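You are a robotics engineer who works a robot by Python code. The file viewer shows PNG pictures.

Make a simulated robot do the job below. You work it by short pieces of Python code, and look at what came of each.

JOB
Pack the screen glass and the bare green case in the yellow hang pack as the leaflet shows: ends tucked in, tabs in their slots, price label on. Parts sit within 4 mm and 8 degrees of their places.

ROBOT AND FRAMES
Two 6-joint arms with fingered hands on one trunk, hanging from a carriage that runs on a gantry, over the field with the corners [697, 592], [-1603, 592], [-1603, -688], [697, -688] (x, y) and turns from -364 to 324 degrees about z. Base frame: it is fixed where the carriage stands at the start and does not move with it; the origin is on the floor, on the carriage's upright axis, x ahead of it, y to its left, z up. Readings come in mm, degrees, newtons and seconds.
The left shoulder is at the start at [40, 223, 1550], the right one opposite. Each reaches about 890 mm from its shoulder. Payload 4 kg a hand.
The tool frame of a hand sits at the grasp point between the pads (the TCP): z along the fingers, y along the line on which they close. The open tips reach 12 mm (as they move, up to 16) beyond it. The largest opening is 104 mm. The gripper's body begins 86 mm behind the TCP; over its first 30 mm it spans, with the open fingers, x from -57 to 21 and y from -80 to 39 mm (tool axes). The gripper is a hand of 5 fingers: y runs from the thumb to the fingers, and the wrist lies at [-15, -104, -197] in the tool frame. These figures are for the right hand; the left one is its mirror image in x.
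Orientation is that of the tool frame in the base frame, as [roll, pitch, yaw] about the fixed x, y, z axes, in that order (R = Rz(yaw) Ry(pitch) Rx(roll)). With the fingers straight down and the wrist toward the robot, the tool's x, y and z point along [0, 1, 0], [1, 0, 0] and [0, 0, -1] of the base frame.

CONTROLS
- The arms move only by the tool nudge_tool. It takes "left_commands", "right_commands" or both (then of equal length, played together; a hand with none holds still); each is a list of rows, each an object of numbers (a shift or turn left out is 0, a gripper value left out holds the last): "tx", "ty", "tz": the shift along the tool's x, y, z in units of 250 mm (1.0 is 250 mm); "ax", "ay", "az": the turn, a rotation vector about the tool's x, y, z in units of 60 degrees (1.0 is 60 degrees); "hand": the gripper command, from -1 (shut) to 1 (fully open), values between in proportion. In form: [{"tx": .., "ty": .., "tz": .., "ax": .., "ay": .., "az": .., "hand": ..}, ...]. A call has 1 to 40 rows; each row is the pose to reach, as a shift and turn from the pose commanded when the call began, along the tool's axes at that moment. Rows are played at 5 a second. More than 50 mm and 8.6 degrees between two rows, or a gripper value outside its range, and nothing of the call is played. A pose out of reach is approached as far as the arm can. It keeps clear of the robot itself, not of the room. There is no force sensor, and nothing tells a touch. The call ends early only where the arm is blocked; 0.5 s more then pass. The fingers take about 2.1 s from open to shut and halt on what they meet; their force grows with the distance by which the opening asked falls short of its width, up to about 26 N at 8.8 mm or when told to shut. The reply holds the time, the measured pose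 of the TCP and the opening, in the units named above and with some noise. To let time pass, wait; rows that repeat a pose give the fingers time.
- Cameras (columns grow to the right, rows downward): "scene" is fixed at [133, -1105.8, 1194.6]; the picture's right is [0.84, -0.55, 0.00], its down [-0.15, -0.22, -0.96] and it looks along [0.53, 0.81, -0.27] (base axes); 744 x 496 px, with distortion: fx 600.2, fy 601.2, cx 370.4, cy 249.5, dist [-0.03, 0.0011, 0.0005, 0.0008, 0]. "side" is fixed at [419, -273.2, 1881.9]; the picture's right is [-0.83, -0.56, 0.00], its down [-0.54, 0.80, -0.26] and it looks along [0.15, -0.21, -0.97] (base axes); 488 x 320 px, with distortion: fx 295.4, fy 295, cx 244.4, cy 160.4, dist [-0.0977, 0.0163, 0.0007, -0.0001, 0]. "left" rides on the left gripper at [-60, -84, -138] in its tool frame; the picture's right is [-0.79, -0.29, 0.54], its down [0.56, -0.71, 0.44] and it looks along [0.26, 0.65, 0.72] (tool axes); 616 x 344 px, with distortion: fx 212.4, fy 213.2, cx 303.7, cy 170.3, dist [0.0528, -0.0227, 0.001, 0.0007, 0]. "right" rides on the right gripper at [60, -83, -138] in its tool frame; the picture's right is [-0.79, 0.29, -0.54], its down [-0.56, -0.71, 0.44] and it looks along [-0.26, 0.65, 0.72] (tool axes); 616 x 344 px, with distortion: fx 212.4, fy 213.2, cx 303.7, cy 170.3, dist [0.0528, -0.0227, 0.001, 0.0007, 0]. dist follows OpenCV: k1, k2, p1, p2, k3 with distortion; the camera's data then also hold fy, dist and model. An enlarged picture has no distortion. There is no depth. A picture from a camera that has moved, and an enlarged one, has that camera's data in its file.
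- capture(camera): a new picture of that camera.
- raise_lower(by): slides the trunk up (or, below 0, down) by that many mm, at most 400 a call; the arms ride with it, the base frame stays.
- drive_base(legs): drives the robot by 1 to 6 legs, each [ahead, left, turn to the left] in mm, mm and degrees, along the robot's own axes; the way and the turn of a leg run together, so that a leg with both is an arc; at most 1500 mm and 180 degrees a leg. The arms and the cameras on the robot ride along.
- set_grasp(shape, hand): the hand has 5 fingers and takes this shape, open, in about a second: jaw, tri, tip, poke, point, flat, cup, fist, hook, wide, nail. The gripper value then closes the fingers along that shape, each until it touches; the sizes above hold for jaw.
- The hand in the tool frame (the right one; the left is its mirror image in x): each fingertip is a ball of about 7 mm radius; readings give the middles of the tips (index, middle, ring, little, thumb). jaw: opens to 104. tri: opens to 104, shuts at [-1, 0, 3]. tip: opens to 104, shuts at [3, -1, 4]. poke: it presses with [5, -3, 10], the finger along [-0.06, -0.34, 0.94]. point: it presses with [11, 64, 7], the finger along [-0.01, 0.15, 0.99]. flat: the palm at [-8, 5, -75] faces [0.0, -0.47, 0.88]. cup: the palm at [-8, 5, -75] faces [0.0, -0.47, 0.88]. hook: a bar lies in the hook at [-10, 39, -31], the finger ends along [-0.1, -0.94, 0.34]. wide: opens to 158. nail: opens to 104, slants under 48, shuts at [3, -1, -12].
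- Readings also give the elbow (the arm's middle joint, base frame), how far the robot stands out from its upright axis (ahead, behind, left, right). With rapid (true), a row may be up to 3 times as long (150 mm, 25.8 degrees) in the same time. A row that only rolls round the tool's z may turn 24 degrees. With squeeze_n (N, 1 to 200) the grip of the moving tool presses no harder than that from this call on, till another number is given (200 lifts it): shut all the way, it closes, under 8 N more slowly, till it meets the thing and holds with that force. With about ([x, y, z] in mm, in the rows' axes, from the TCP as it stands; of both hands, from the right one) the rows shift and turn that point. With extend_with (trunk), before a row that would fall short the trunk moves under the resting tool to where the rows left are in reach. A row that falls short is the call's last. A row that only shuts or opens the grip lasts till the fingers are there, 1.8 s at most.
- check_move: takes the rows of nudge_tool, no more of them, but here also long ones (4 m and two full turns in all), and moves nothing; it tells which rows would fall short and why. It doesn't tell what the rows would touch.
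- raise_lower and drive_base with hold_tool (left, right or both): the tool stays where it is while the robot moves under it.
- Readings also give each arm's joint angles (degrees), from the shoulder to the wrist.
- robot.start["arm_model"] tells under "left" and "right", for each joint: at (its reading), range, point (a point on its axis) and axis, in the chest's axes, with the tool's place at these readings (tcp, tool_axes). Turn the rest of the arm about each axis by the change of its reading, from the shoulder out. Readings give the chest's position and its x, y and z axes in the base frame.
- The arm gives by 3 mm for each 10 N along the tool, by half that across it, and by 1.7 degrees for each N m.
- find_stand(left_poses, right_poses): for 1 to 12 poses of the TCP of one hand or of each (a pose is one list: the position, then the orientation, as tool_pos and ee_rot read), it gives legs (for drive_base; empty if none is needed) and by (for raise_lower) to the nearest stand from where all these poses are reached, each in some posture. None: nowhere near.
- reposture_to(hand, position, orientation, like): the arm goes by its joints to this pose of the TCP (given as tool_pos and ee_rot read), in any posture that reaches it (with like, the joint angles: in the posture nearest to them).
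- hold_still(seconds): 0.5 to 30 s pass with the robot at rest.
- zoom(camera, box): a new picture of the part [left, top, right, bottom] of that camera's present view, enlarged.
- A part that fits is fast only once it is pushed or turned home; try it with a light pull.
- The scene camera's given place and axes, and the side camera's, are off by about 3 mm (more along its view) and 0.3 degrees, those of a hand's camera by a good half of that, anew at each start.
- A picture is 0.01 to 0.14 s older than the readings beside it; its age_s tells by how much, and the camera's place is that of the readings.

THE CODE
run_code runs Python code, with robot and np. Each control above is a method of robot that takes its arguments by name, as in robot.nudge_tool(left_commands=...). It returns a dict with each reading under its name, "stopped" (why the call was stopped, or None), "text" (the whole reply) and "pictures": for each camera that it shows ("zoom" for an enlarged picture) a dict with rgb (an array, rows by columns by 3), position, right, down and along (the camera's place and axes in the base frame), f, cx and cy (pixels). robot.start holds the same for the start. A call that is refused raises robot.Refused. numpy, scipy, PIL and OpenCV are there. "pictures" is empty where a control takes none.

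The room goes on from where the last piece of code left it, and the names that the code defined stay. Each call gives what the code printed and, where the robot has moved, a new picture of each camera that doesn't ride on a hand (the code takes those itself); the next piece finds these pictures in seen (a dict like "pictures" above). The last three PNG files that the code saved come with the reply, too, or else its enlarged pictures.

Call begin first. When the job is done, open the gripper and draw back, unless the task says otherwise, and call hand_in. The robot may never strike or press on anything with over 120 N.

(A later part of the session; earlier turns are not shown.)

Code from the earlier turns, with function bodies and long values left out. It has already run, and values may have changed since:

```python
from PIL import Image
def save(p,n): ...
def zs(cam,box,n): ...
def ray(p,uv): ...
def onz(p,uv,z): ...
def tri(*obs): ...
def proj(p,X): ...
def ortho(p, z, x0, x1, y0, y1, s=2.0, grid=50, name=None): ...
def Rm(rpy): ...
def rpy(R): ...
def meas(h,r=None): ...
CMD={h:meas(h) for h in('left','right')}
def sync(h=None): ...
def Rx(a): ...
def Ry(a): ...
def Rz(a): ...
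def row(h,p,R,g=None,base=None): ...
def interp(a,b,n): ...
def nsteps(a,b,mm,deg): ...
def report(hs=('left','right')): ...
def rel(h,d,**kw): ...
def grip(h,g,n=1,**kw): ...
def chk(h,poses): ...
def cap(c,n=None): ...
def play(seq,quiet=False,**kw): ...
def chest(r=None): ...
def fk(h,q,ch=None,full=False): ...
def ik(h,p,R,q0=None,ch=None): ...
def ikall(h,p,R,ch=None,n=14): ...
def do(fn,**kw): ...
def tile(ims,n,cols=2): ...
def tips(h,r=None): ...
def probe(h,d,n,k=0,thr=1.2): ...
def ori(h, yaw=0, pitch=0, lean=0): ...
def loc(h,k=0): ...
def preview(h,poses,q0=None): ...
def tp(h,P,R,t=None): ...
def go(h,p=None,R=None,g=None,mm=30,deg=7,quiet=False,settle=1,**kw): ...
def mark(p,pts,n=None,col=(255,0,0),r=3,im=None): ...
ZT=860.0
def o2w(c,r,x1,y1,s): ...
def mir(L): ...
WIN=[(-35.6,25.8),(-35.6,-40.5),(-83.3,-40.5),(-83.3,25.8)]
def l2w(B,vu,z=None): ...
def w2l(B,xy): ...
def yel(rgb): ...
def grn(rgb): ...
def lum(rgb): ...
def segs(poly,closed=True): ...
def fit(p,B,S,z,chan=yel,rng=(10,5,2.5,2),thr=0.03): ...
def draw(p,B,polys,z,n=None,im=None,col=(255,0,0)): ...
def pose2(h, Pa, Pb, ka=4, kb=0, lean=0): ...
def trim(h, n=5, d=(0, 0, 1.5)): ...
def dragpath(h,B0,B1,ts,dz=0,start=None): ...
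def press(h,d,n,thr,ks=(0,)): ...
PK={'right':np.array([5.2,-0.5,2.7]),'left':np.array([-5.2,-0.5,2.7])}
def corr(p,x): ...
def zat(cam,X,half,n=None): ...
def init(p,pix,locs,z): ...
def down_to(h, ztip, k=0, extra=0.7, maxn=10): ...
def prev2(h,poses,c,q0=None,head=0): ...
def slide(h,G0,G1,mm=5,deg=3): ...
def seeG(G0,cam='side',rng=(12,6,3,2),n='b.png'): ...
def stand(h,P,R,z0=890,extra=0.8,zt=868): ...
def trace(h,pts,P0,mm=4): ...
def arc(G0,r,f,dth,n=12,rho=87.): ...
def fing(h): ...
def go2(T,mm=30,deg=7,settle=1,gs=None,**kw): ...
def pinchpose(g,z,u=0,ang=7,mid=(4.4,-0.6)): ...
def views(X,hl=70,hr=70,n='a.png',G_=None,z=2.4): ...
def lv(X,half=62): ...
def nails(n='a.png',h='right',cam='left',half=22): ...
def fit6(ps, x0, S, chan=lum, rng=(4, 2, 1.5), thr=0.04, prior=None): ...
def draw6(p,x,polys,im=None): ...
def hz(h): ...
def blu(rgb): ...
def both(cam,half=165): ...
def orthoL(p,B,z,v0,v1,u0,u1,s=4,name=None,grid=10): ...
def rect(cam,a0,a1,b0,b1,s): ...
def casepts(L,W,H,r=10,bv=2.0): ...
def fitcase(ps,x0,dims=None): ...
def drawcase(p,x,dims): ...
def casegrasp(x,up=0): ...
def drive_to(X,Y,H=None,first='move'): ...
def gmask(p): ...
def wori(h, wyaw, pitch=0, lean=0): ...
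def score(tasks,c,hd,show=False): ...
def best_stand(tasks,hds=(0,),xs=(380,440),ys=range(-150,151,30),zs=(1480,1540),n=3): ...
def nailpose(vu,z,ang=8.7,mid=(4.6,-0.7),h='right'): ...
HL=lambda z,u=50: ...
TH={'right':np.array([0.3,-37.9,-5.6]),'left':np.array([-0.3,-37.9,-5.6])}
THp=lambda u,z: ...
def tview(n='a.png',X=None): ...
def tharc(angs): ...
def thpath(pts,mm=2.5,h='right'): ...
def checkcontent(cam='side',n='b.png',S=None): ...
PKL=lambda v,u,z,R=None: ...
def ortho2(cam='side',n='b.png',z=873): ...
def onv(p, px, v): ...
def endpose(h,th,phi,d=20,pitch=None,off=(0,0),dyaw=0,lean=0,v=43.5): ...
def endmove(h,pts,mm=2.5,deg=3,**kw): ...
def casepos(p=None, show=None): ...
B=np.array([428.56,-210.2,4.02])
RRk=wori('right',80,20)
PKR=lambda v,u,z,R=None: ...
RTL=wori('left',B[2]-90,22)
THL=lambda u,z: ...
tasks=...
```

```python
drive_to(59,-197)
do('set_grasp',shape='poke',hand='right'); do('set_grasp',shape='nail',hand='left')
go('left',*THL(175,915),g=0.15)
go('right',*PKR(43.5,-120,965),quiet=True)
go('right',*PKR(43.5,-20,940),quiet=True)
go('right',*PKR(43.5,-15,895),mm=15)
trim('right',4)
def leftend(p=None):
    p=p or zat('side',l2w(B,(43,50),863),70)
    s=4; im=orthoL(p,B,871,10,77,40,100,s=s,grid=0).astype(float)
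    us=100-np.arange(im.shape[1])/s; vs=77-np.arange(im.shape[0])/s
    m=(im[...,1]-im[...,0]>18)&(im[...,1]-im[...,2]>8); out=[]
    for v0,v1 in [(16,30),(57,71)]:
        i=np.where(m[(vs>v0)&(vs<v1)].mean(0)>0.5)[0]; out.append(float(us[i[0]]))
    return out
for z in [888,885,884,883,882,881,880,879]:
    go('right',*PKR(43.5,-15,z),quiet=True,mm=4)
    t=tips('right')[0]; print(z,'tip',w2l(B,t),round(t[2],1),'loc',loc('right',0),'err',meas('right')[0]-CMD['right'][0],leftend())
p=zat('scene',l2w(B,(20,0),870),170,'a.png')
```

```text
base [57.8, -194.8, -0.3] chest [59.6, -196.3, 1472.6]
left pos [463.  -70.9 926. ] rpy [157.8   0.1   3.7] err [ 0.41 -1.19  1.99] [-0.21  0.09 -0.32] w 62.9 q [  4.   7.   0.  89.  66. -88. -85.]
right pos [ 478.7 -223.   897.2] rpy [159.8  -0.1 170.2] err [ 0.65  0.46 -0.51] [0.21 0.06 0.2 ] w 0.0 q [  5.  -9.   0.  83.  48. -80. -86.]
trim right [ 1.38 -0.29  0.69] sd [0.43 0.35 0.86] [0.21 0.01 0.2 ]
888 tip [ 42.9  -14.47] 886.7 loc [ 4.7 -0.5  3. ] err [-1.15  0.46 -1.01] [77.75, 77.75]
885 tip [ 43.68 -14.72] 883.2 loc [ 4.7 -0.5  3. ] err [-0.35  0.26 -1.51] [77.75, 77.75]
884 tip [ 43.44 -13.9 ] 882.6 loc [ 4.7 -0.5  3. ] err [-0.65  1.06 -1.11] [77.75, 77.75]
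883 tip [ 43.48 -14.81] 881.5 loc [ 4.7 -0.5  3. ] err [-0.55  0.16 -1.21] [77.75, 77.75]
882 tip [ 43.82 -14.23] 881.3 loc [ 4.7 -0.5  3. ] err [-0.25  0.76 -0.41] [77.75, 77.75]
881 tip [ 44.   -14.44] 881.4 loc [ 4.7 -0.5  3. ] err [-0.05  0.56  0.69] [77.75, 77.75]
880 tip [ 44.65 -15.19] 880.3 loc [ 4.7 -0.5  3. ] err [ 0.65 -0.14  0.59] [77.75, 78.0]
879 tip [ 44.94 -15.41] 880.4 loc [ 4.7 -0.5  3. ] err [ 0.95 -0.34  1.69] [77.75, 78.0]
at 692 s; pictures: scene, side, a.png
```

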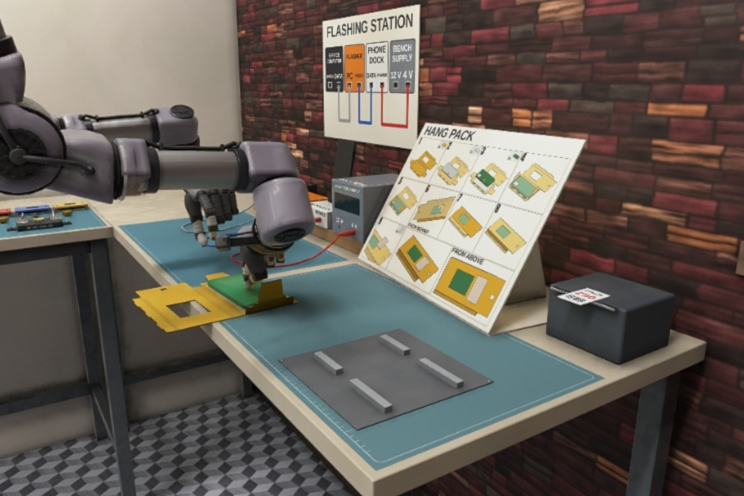

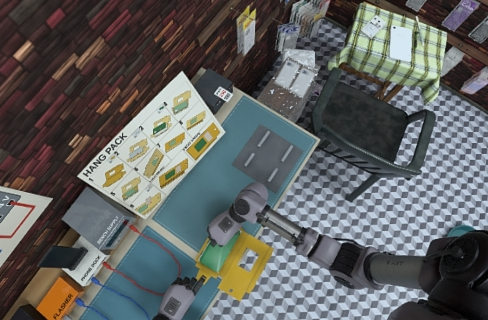

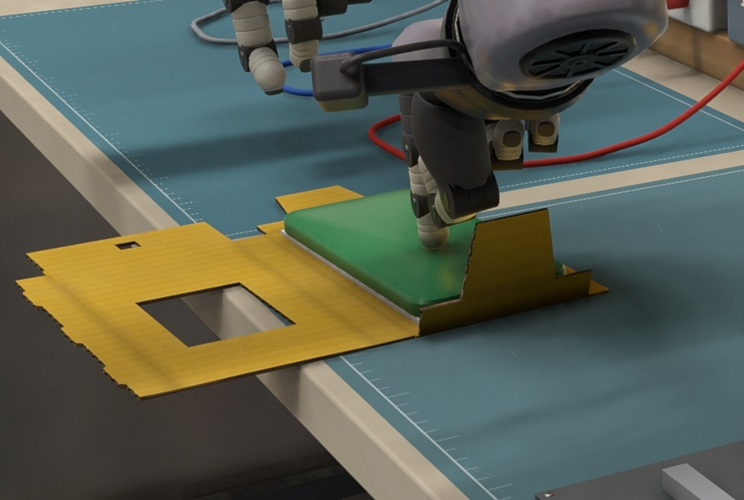

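```python
for z in [878,877.2]:
    go('right',*PKR(43.5,-15,z),quiet=True,mm=4)
    t=tips('right')[0]; print(z,'tip',w2l(B,t),round(t[2],1),'loc',loc('right',0),'err',meas('right')[0]-CMD['right'][0],leftend())
fing('left')
go('left',*THL(153,890)); trim('left',4)
go('left',*THL(153,873),mm=6,quiet=True)
for z in [870.5,869,868]:
    go('left',*THL(153,z),quiet=True); t=tips('left')[4]; print(z,w2l(B,t),round(t[2],1),loc('left',4),meas('left')[0]-CMD['left'][0])
print(leftend())
p=zat('scene',l2w(B,(43,130),870),50,'a.png'); save(robot.zoom(camera='left',box=[216,60,556,344])['pictures']['zoom'],'c.png')
```

```text
878 tip [ 45.31 -13.53] 879.7 loc [4.7 0.4 2.9] err [1.05 0.76 1.59] [78.0, 78.0]
877.2 tip [ 45.09 -13.82] 879.4 loc [4.7 0.4 2.9] err [0.85 0.46 2.09] [78.0, 78.0]
left w 60.2 [[-9.0, 36.3, -3.8], [9.7, -4.3, -47.4], [0.1, -37.3, -5.0]]
left pos [463.6 -93.8 899.6] rpy [157.8   0.1   3.7] err [-0.54 -2.15  0.59] [-0.21  0.09 -0.32] w 60.2 q [  5.   3.   0.  84.  62. -86. -89.]
trim left [ 0.49 -0.92 -0.23] sd [0.29 0.48 0.31] [-0.21  0.11 -0.32]
870.5 [ 43.09 152.36] 870.3 [  0.1 -37.3  -5. ] [-0.74  0.05 -0.01]
869 [ 43.73 152.91] 870.0 [  0.1 -37.3  -5. ] [-0.14  0.65  1.19]
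868 [ 44.84 153.25] 869.6 [  0.1 -37.3  -5. ] [0.96 1.05 1.69]
[80.75, 81.0]
at 700 s; pictures: scene, side, a.png, c.png
```

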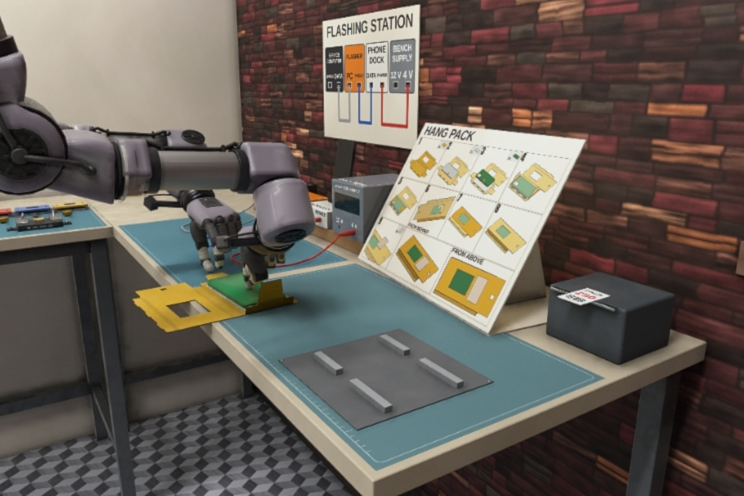

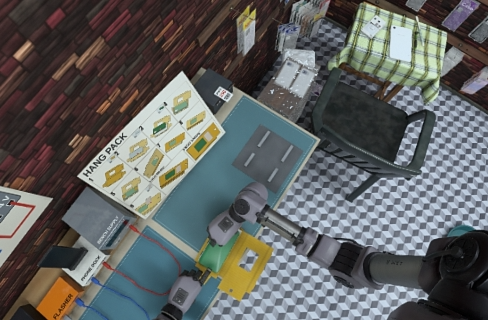

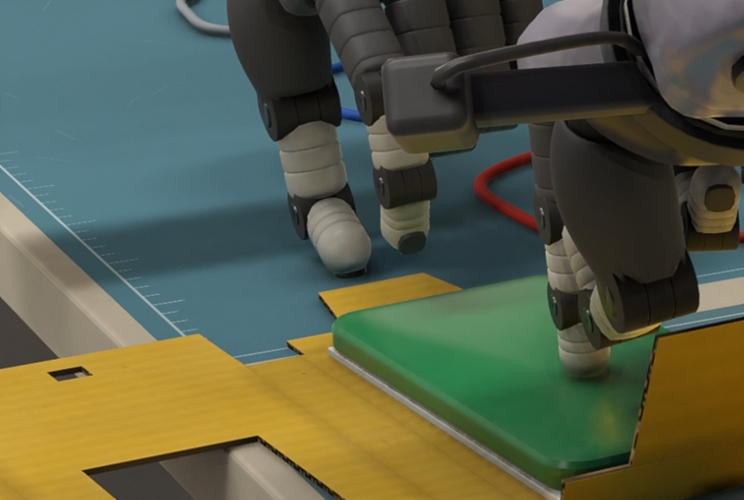

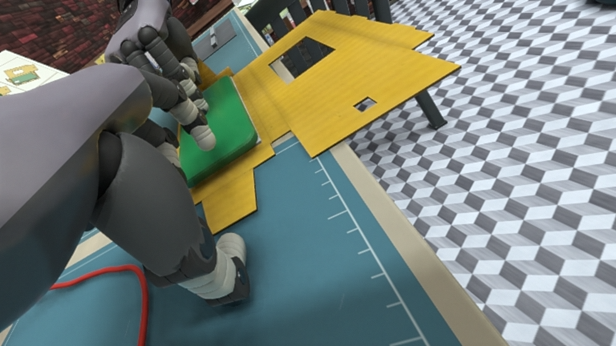

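```python
p=zat('side',l2w(B,(43,60),863),90); orthoL(p,B,871,-25,105,0,150,s=5,name='b.png'); print(leftend())
p=zat('scene',l2w(B,(8,75),868),20,'a.png')
print(w2l(B,tips('right')[0]),loc('right',0))
```

```text
[80.75, 81.0]
[ 44.96 -11.31] [6.1 2.1 4.3]
at 700 s; pictures: b.png, a.png
```

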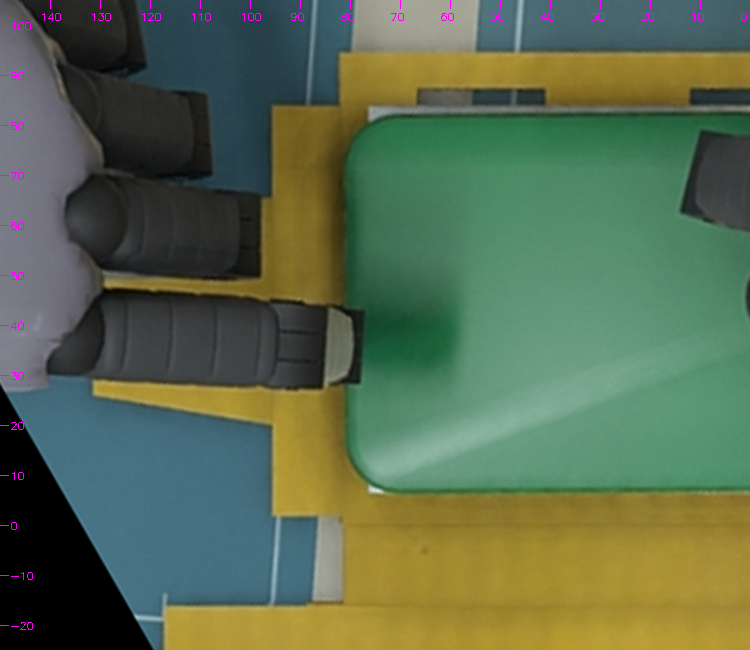

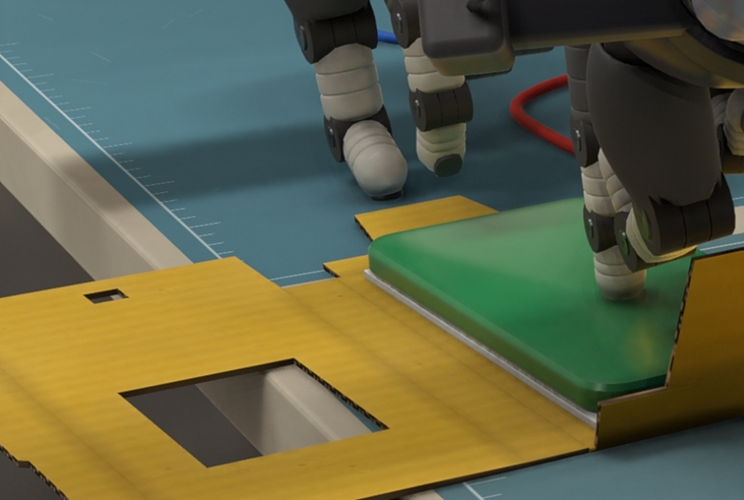

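```python
go('right',*PKR(42.8,-18.5,877.2),mm=1.5); print(leftend(),loc('right',0))
zthL=868.8
def thpathL(pts,mm=2.5):
    seq=[];cur=CMD['left']
    for u,z in pts:
        b=THL(u,zthL+z-8.3); seq+=interp(cur,b,nsteps(cur,b,mm,5)); cur=b
    play({'left':seq+[seq[-1]]}); print('thumb',w2l(B,tips('left')[4]),tips('left')[4,2]-ZT,loc('left',4))
thpathL([(153,8.3),(143.5,8.3)],mm=2)
save(robot.zoom(camera='left',box=[130,160,330,320])['pictures']['zoom'],'c.png')
p=zat('side',l2w(B,(43,60),863),90); orthoL(p,B,862,-25,105,0,150,s=5,name='b.png')
p=zat('scene',l2w(B,(43,130),870),30,'a.png')
```

```text
right pos [ 479.4 -226.4  881. ] rpy [160.    0.  169.7] err [1.81 0.6  1.09] [ 0.  -0.  -0.3] w 0.0 q [  6.  -9.   0.  80.  48. -78. -87.]
[80.75, 80.75] [5.4 3.6 3.8]
left pos [463.  -99.5 878.2] rpy [158.3  -0.1   4.2] err [-1.8   1.63  0.39] [ 0.31 -0.08  0.18] w 59.6 q [  6.   2.   0.  79.  61. -84. -92.]
thumb [ 40.21 145.27] 9.070898161316336 [ -1.8 -38.   -5.3]
at 702 s; pictures: scene, side, c.png, b.png, a.png
```

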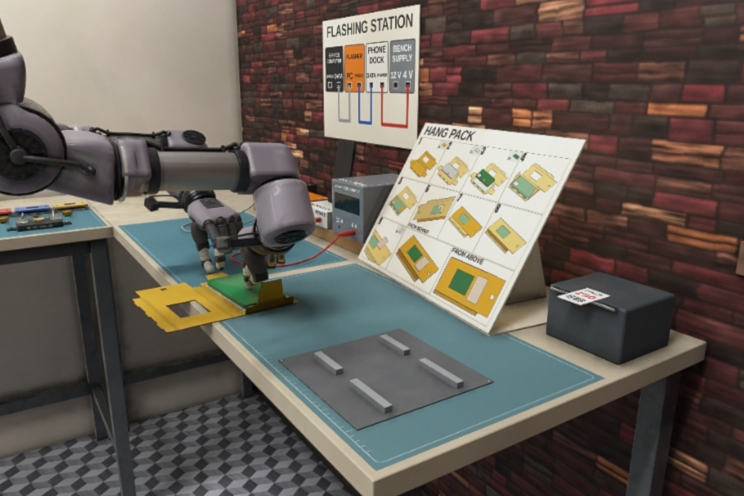

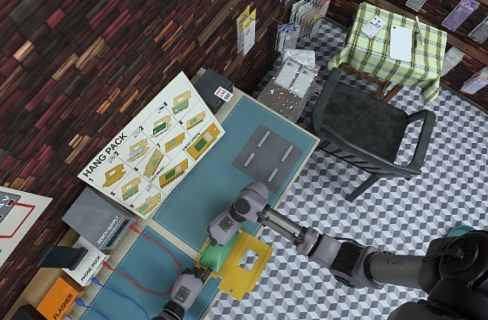

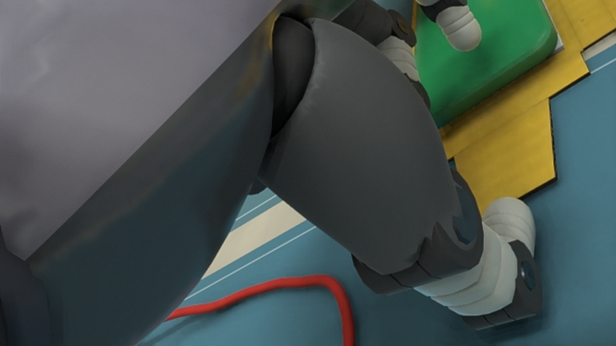

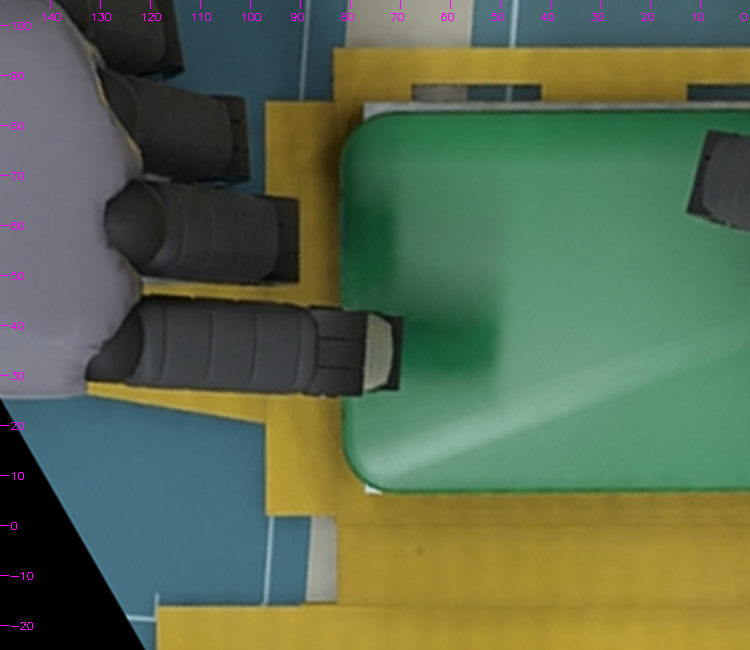

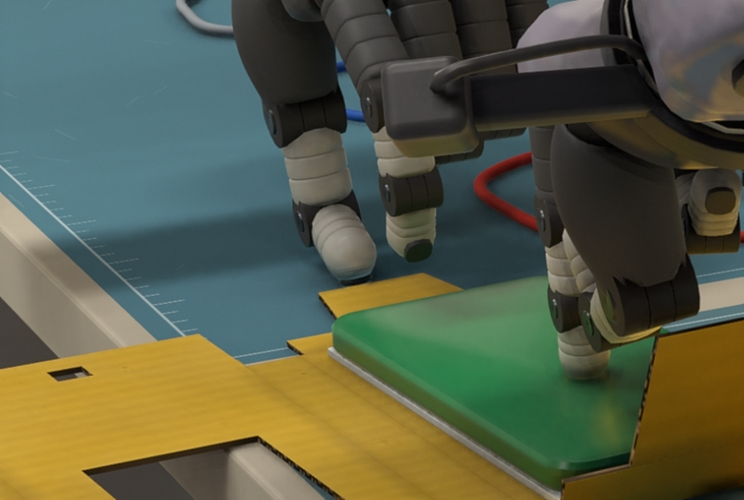

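```python
arcL=lambda a,r: (96.5+r*np.cos(np.radians(a)),1+r*np.sin(np.radians(a)))
thpathL([(141.7,8.3)],mm=2)
thpathL([arcL(a,45.5) for a in (13,17,21,25)],mm=2)
save(robot.zoom(camera='left',box=[130,160,330,320])['pictures']['zoom'],'c.png')
p=zat('scene',l2w(B,(43,130),870),30,'a.png')
```

```text
left pos [ 463.3 -101.2  877.4] rpy [158.2  -0.2   4.2] err [-1.63  1.72 -0.41] [ 0.21 -0.19  0.18] w 59.4 q [  6.   2.   0.  79.  61. -84. -92.]
thumb [ 42.41 142.73] 9.398174080420063 [  0.2 -36.8  -6.1]
left pos [ 463.7 -106.3  888.7] rpy [158.2  -0.2   4.2] err [-1.51  0.58 -1.03] [ 0.21 -0.19  0.18] w 59.4 q [  5.   1.   0.  82.  60. -85. -90.]
thumb [ 42.35 138.25] 20.66070170549392 [  0.1 -37.4  -6.3]
at 706 s; pictures: scene, side, c.png, a.png
```

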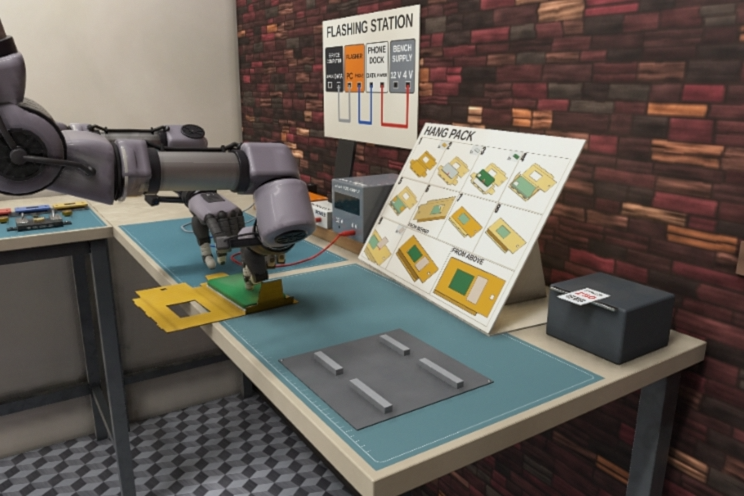

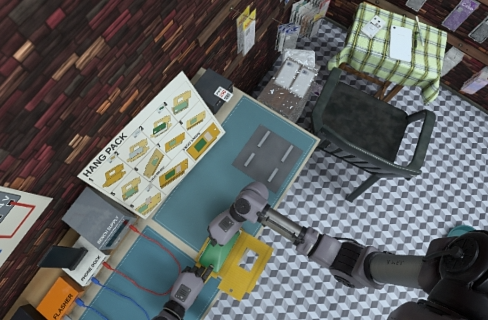

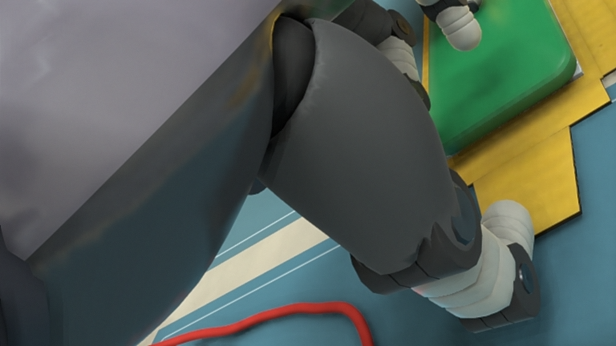

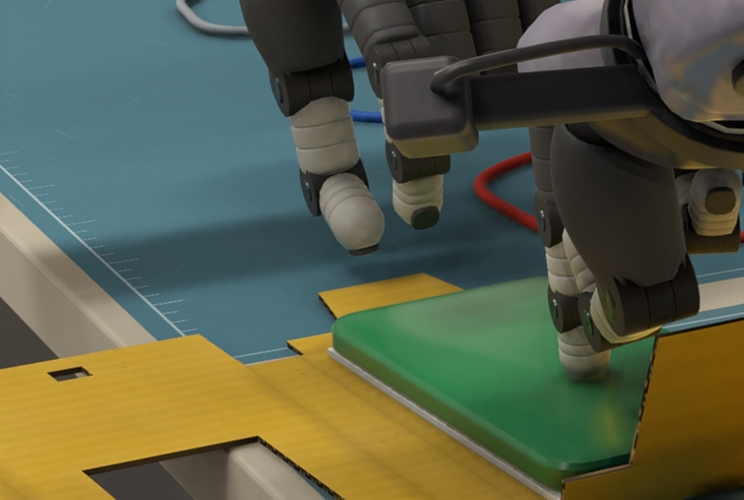

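```python
print([w2l(B,onz(p,q,862)) for q in [(320,293),(422,273)]])
thpathL([(149,20),(149,8.6)],mm=5)
thpathL([(139.5,8.3)],mm=2)
p=zs('scene',[160,240,284,322],'a.png') if False else zat('scene',l2w(B,(43,130),870),30,'a.png')
im=Image.fromarray(p['rgb'][200:340,280:490]).resize((840,560),Image.BICUBIC); im.save('a.png')
print([w2l(B,onz(p,q,862)) for q in [(320,293),(422,273)]])
save(robot.zoom(camera='left',box=[230,210,340,310])['pictures']['zoom'],'c.png')
```

```text
[array([ 26.91, 134.76]), array([ 60.16, 135.34])]
left pos [463.5 -95.  877.9] rpy [158.2  -0.2   4.2] err [-0.92  0.64 -0.21] [ 0.21 -0.19  0.18] w 59.4 q [  6.   2.   0.  79.  62. -84. -92.]
thumb [ 42.94 149.53] 9.860701705493852 [  0.1 -37.4  -6.3]
left pos [ 464.2 -104.8  877.8] rpy [158.2  -0.2   4.2] err [-0.88  0.32 -0.01] [ 0.21 -0.19  0.18] w 59.4 q [  6.   1.   0.  79.  60. -84. -92.]
thumb [ 42.95 139.71] 9.76070170549383 [  0.1 -37.4  -6.3]
[array([ 26.91, 134.76]), array([ 60.16, 135.34])]
at 709 s; pictures: scene, side, a.png, c.png
```

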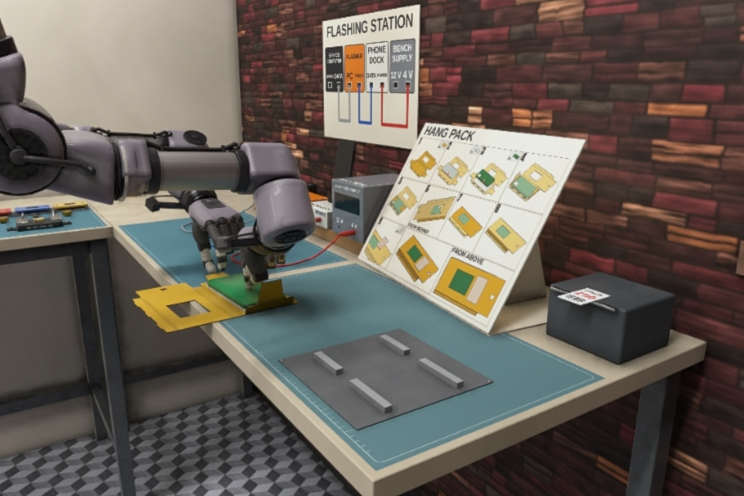

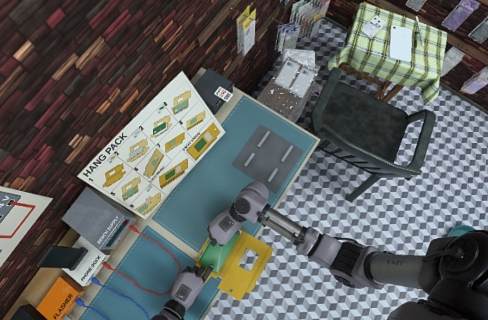

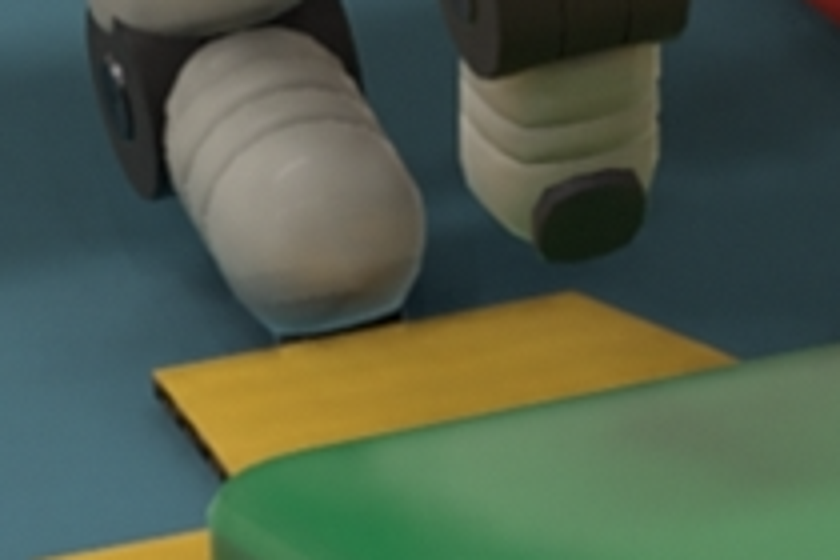

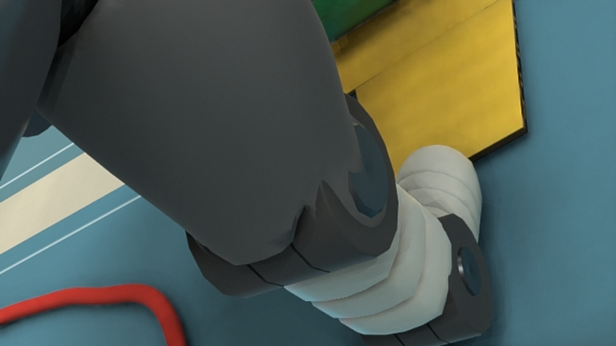

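```python
thpathL([(137.3,8.2)],mm=1.2)
arcL=lambda a,r: (93.5+r*np.cos(np.radians(a)),1+r*np.sin(np.radians(a)))
thpathL([arcL(a,44.3) for a in (13,17,21,25)],mm=2)
p=zat('scene',l2w(B,(43,130),870),30,'a.png')
save(robot.zoom(camera='left',box=[230,200,350,310])['pictures']['zoom'],'c.png')
```

```text
left pos [ 464.4 -105.8  877.5] rpy [158.4  -0.2   4. ] err [-0.84  1.51 -0.21] [ 0.41 -0.17 -0.02] w 60.3 q [  6.   1.   0.  79.  60. -84. -92.]
thumb [ 43.22 137.89] 8.305911308806117 [  0.1 -37.1  -4.8]
left pos [ 465.3 -110.6  888.6] rpy [158.1  -0.2   4.2] err [-0.19  0.36 -0.63] [ 0.11 -0.19  0.18] w 60.2 q [  5.   0.   0.  82.  59. -84. -91.]
thumb [ 43.25 133.31] 19.19566466874312 [ -0.3 -37.4  -4.9]
at 712 s; pictures: scene, side, a.png, c.png
```

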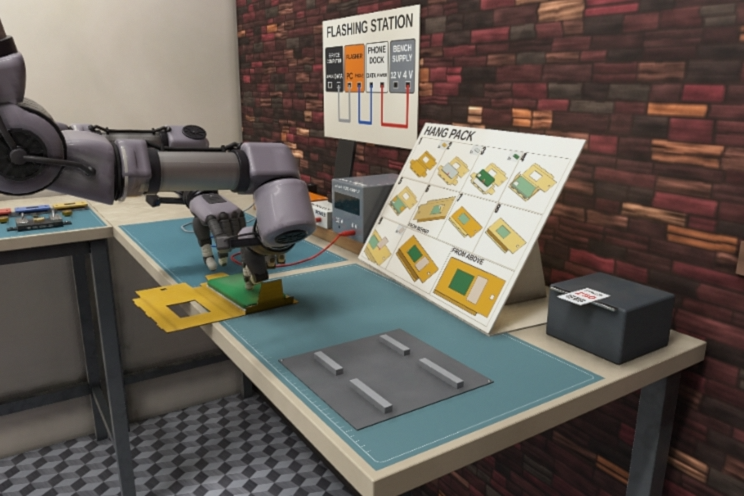

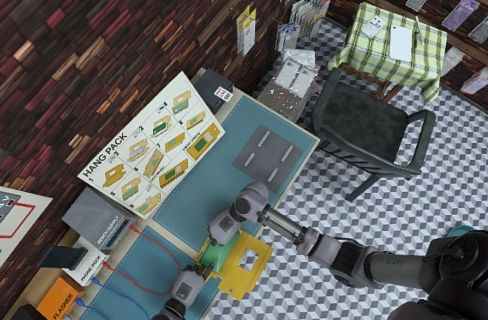

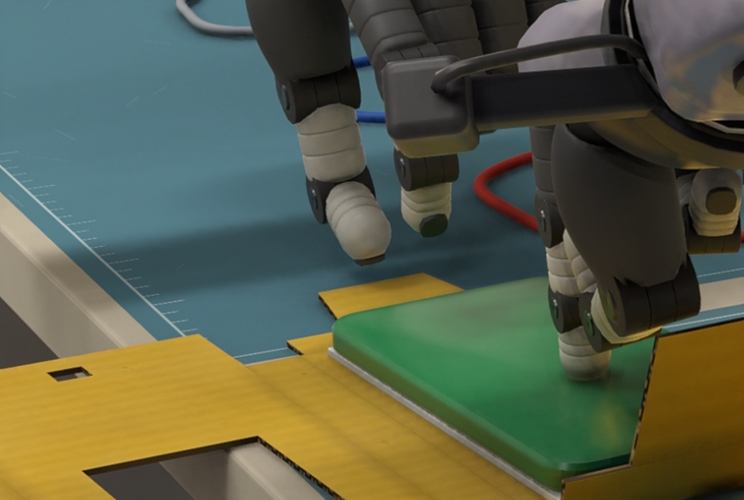

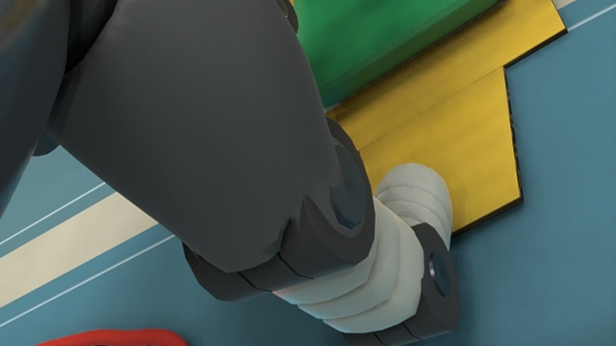

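```python
thpathL([(146,19),(146,8.3)],mm=5)
for u in (137,135.3,133.6):
    thpathL([(u,8.2)],mm=2)
def arcL(a): 
    r=46.2-2.7*(a/60)**2; return (87+r*np.cos(np.radians(a)),8.8+r*np.sin(np.radians(a)))
thpathL([arcL(a) for a in (1,3,6,9,12,15)],mm=3)
p=zat('scene',l2w(B,(43,130),870),30,'a.png')
save(robot.zoom(camera='left',box=[230,200,350,310])['pictures']['zoom'],'c.png')
```

```text
left pos [464.2 -99.8 878. ] rpy [158.1  -0.3   4.2] err [-0.43 -1.16  0.19] [ 0.12 -0.29  0.18] w 60.0 q [  6.   2.   0.  79.  61. -84. -92.]
thumb [ 42.93 144.16] 8.595212685352408 [ -0.3 -37.4  -4.9]
left pos [ 465.3 -107.9  877.6] rpy [158.4  -0.2   4.1] err [ 0.04 -0.29 -0.11] [ 0.41 -0.17  0.08] w 59.9 q [  6.   1.   0.  79.  60. -84. -92.]
thumb [ 43.5  136.05] 8.387055437393997 [ -0.3 -37.4  -4.9]
left pos [ 464.3 -108.2  878.7] rpy [158.5  -0.2   4.1] err [-1.08  1.11  0.99] [ 0.51 -0.16  0.08] w 60.0 q [  6.   1.   0.  79.  60. -84. -92.]
thumb [ 42.38 137.42] 8.92751138682695 [ -0.4 -39.1  -4.9]
left pos [ 464.8 -108.6  878.6] rpy [158.8  -0.2   4.1] err [-0.7   2.4   0.89] [ 0.81 -0.14  0.08] w 60.1 q [  6.   0.   0.  79.  59. -84. -92.]
thumb [ 42.45 136.37] 8.963409709049074 [ -0.8 -38.5  -4.6]
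left pos [ 464.3 -110.7  890.5] rpy [158.5  -0.2   4. ] err [-1.35  2.44  0.28] [ 0.51 -0.16 -0.02] w 59.8 q [  5.   0.   0.  82.  59. -85. -90.]
thumb [ 42.97 133.67] 22.190373842006125 [  0.3 -37.4  -5.8]
at 718 s; pictures: scene, side, a.png, c.png
```

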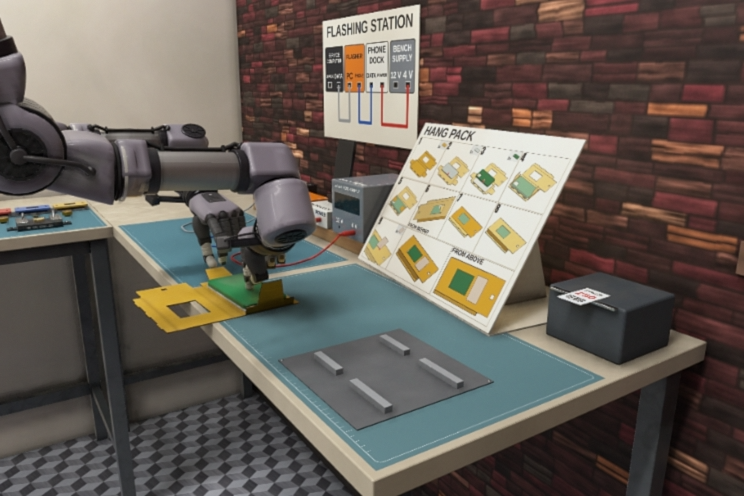

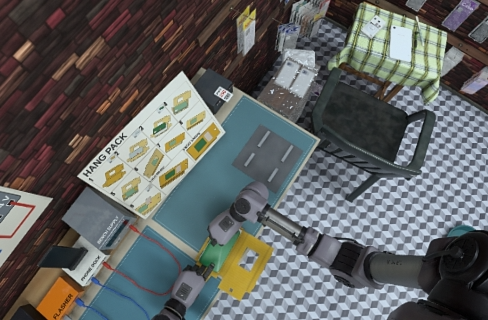

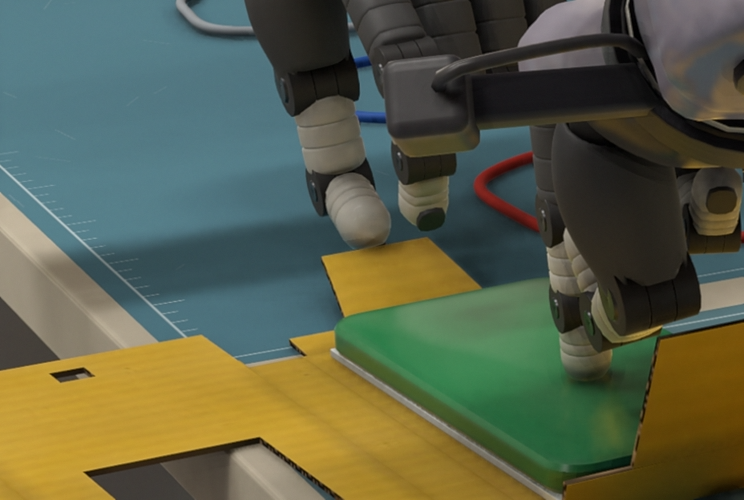

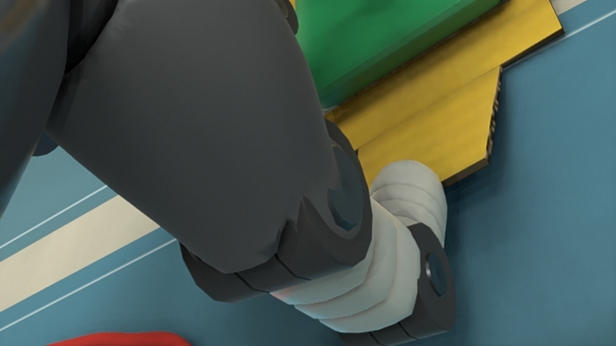

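```python
def arcT(b):
    r=35.5-1.5*(b/70)**2; return (98.2+r*np.cos(np.radians(b)),8.8+r*np.sin(np.radians(b)))
thpathL([arcT(b) for b in (25,30,35,40,45,50)],mm=3.2)
a=zat('scene',l2w(B,(43,130),870),30)['rgb']
thpathL([arcT(b) for b in (55,60,65,70)],mm=3.2)
b=zat('scene',l2w(B,(43,130),870),30)['rgb']
tile([a,b],'a.png',1)
save(robot.zoom(camera='left',box=[230,200,350,310])['pictures']['zoom'],'c.png')
```

```text
left pos [ 464.8 -121.8  906. ] rpy [158.5  -0.1   4.1] err [-1.61  2.25  1.09] [ 0.51 -0.06  0.08] w 60.1 q [  4.  -1.   0.  86.  57. -86. -88.]
thumb [ 40.91 122.99] 37.41055326370497 [ -1.4 -37.9  -5.7]
left pos [ 466.  -133.3  911.5] rpy [158.6   0.    4.1] err [-1.16  1.42  1.25] [0.6  0.04 0.08] w 60.1 q [  4.  -3.   0.  87.  55. -87. -86.]
thumb [ 42.79 111.42] 42.34657917763559 [  0.1 -38.1  -5.1]
at 721 s; pictures: scene, side, a.png, c.png
```

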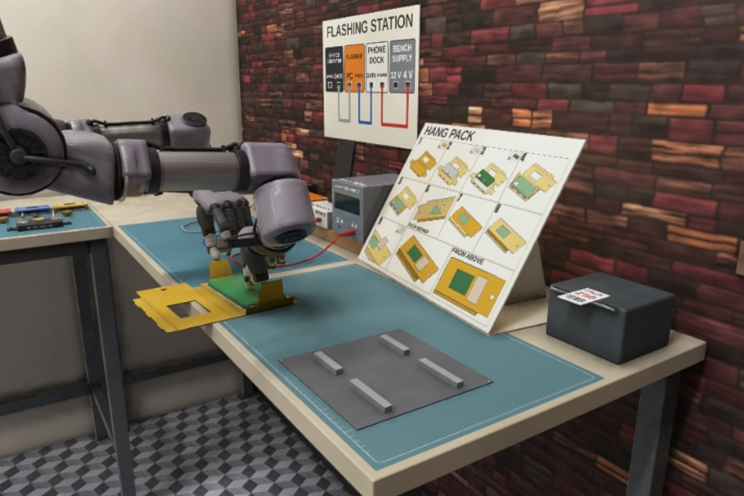

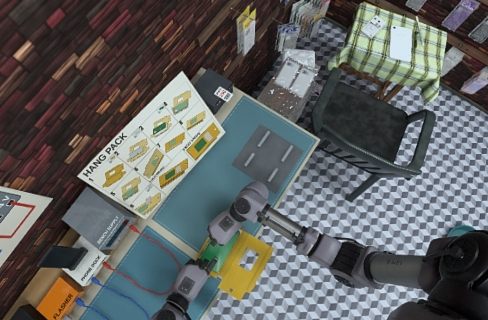

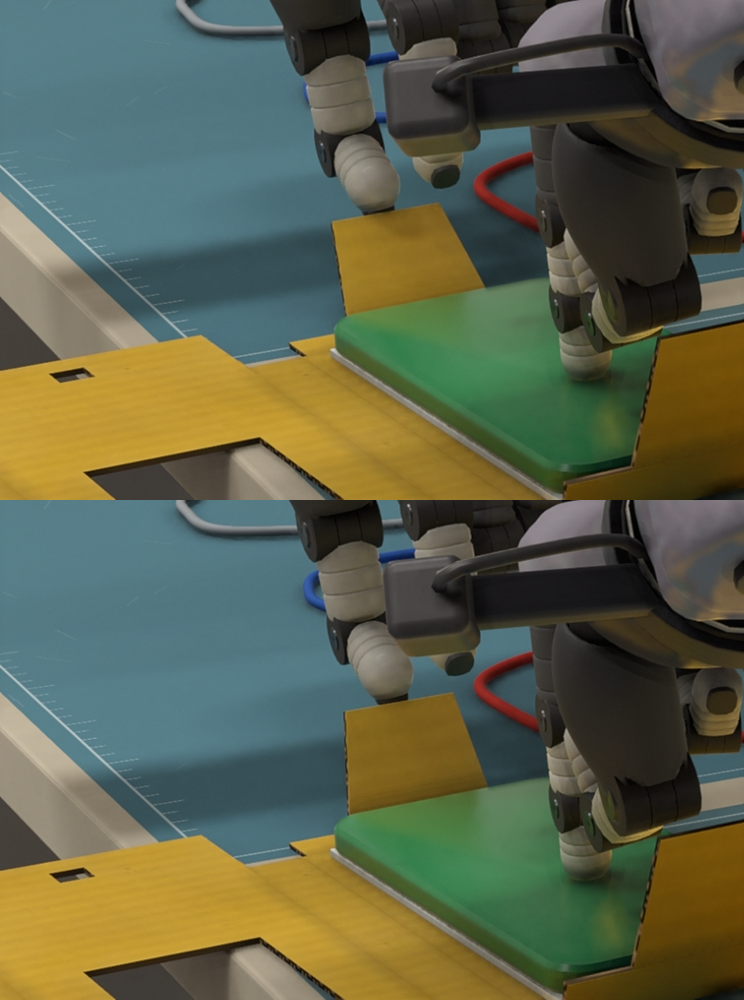

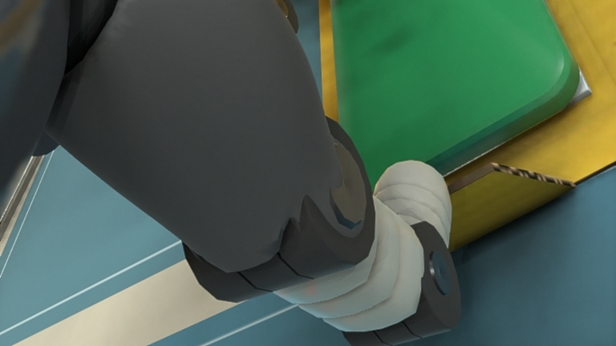

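```python
thpathL([arcT(b) for b in (75,80,85,89)],mm=3.2)
a=zat('scene',l2w(B,(43,130),870),30)['rgb']
thpathL([arcT(b) for b in (80,70,62)]+[(125,44)],mm=5)
go('left',*THL(165,935),quiet=True)
do('set_grasp',shape='tip',hand='left'); grip('left',-0.55,2,quiet=True); fing('left')
p=zat('scene',l2w(B,(43,130),870),30); tile([a,p['rgb']],'a.png',1)
ps=zat('side',l2w(B,(20,60),863),130)
S=[((96,20),(96,82)),((-117.5,84),(-117.5,-84)),((-117.5,-83.5),(-20,-83.5)),((-15.8,121),(-102.5,121)),((-15.8,86),(-15.8,121))]+segs(WIN)
Bn=fit(zat('side',l2w(B,(0,0),863),190),B,S,862,rng=(4,2.5,2)); orthoL(ps,Bn,862,-25,105,0,150,s=5,name='b.png')
```

```text
left pos [ 467.4 -145.9  914.3] rpy [158.4  -0.1   4.3] err [-0.54 -0.16  2.92] [ 0.41 -0.07  0.28] w 60.1 q [  4.  -5.   0.  87.  54. -87. -86.]
thumb [42.19 96.95] 45.714193549870515 [ -0.9 -36.2  -5.1]
left pos [ 465.  -121.4  914.5] rpy [158.2  -0.1   4.2] err [-1.1  -1.82  0.99] [ 0.21 -0.09  0.18] w 60.5 q [  4.  -1.   0.  88.  58. -87. -86.]
thumb [ 41.97 123.76] 44.89962122157306 [ -0.5 -38.6  -5.1]
left w 26.0 [[-6.9, 18.2, 4.5], [10.3, -3.9, -48.6], [0.0, -19.3, 2.5]]
fit [ 428.95 -213.53    3.99] n 232 of 259 med 0.38
at 728 s; pictures: scene, side, a.png, b.png
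```

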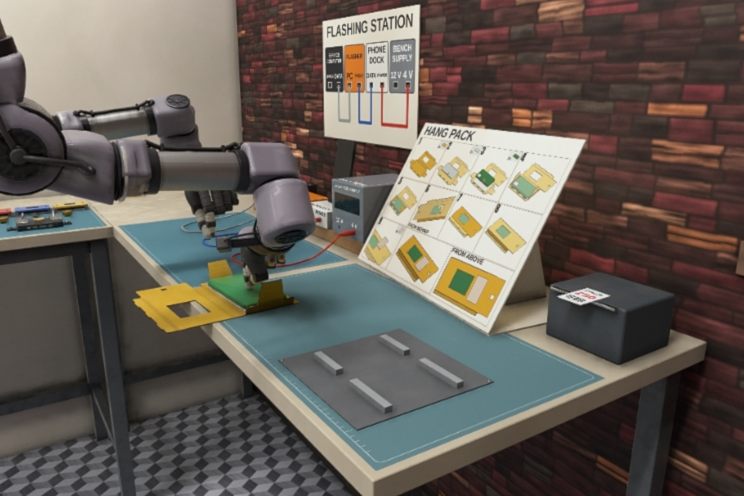

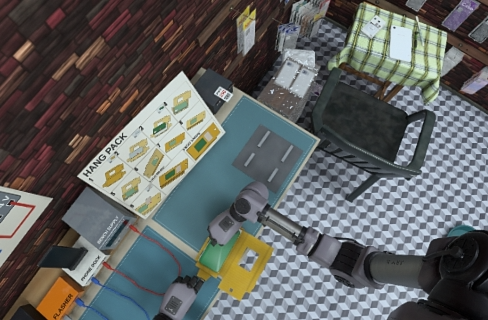

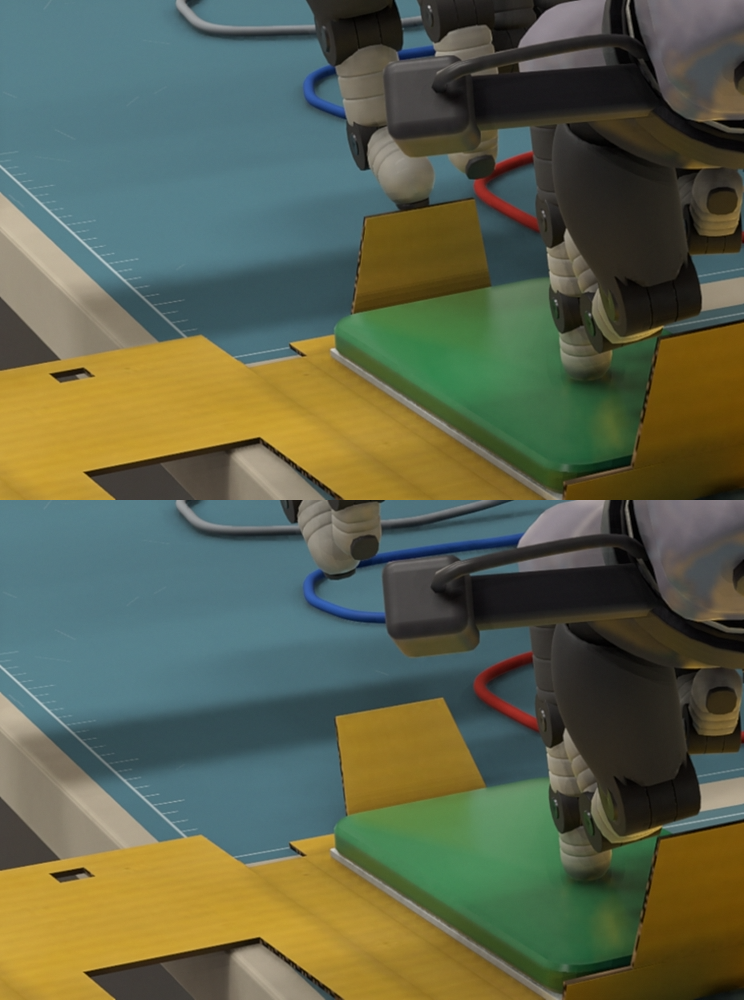

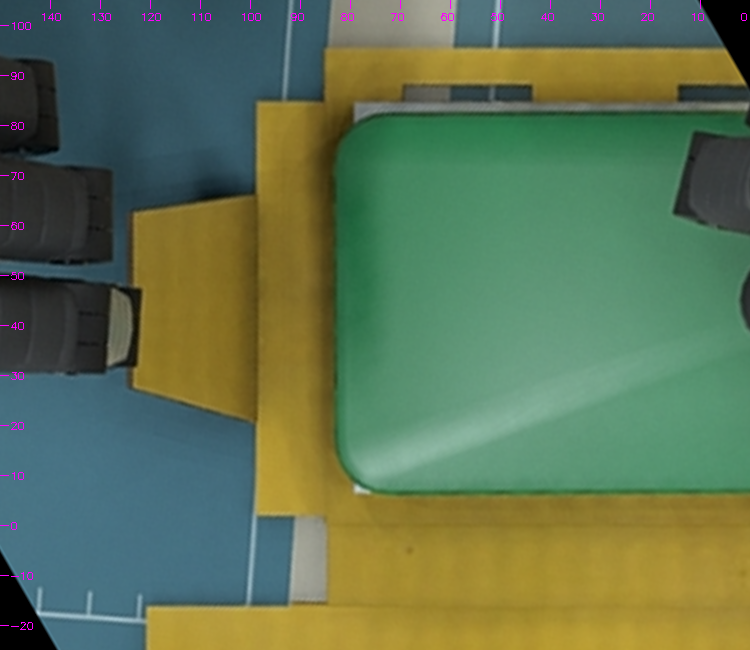

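```python
B=np.array([428.8,-211.5,4.0])
OL=(-2.5,0)
go('left',*endpose('left',0,60,d=60,pitch=28,off=OL),g=-0.6)
trim('left',4)
go('left',*endpose('left',0,58,d=40,pitch=28,off=OL),mm=8,quiet=True)
go('left',*endpose('left',0,60,d=19,pitch=28,off=OL),mm=5)
fing('left'); print([ (w2l(B,t),round(t[2]-ZT,1)) for t in tips('left')[[0,4]]])
report(['right']); print(loc('right',0),w2l(B,tips('right')[0]))
p=zat('scene',l2w(B,(43,100),880),60,'a.png'); save(robot.zoom(camera='left',box=[216,130,400,300])['pictures']['zoom'],'c.png')
```

```text
left pos [464.5 -83.  917.3] rpy [152.3   0.1   4.1] err [-1.86 -0.93  0.34] [0.29 0.12 0.1 ] w 18.7 q [  5.   7.   0.  84.  72. -86. -89.]
trim left [-0.99 -0.16  0.06] sd [0.47 0.48 0.44] [0.39 0.1  0.1 ]
left pos [ 468.3 -101.   881.4] rpy [151.6  -0.2   4.1] err [ 0.51  1.52 -0.06] [-0.38 -0.23  0.1 ] w 18.6 q [  8.   4.   0.  74.  70. -84. -96.]
left w 18.6 [[-6.4, 17.2, 4.4], [10.4, -2.9, -46.8], [-0.3, -18.3, 3.5]]
[(array([40.73, 90.24]), np.float64(25.7)), (array([ 46.83, 121.91]), np.float64(9.6))]
right pos [ 478.8 -225.4  882.7] rpy [160.2   0.  169.8] err [1.21 1.6  2.79] [-0.2   0.04 -0.2 ] w 0.0 q [  6.  -9.   0.  80.  48. -78. -87.]
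[6.  2.1 4.3] [ 43.93 -12.55]
at 734 s; pictures: scene, side, a.png, c.png
```

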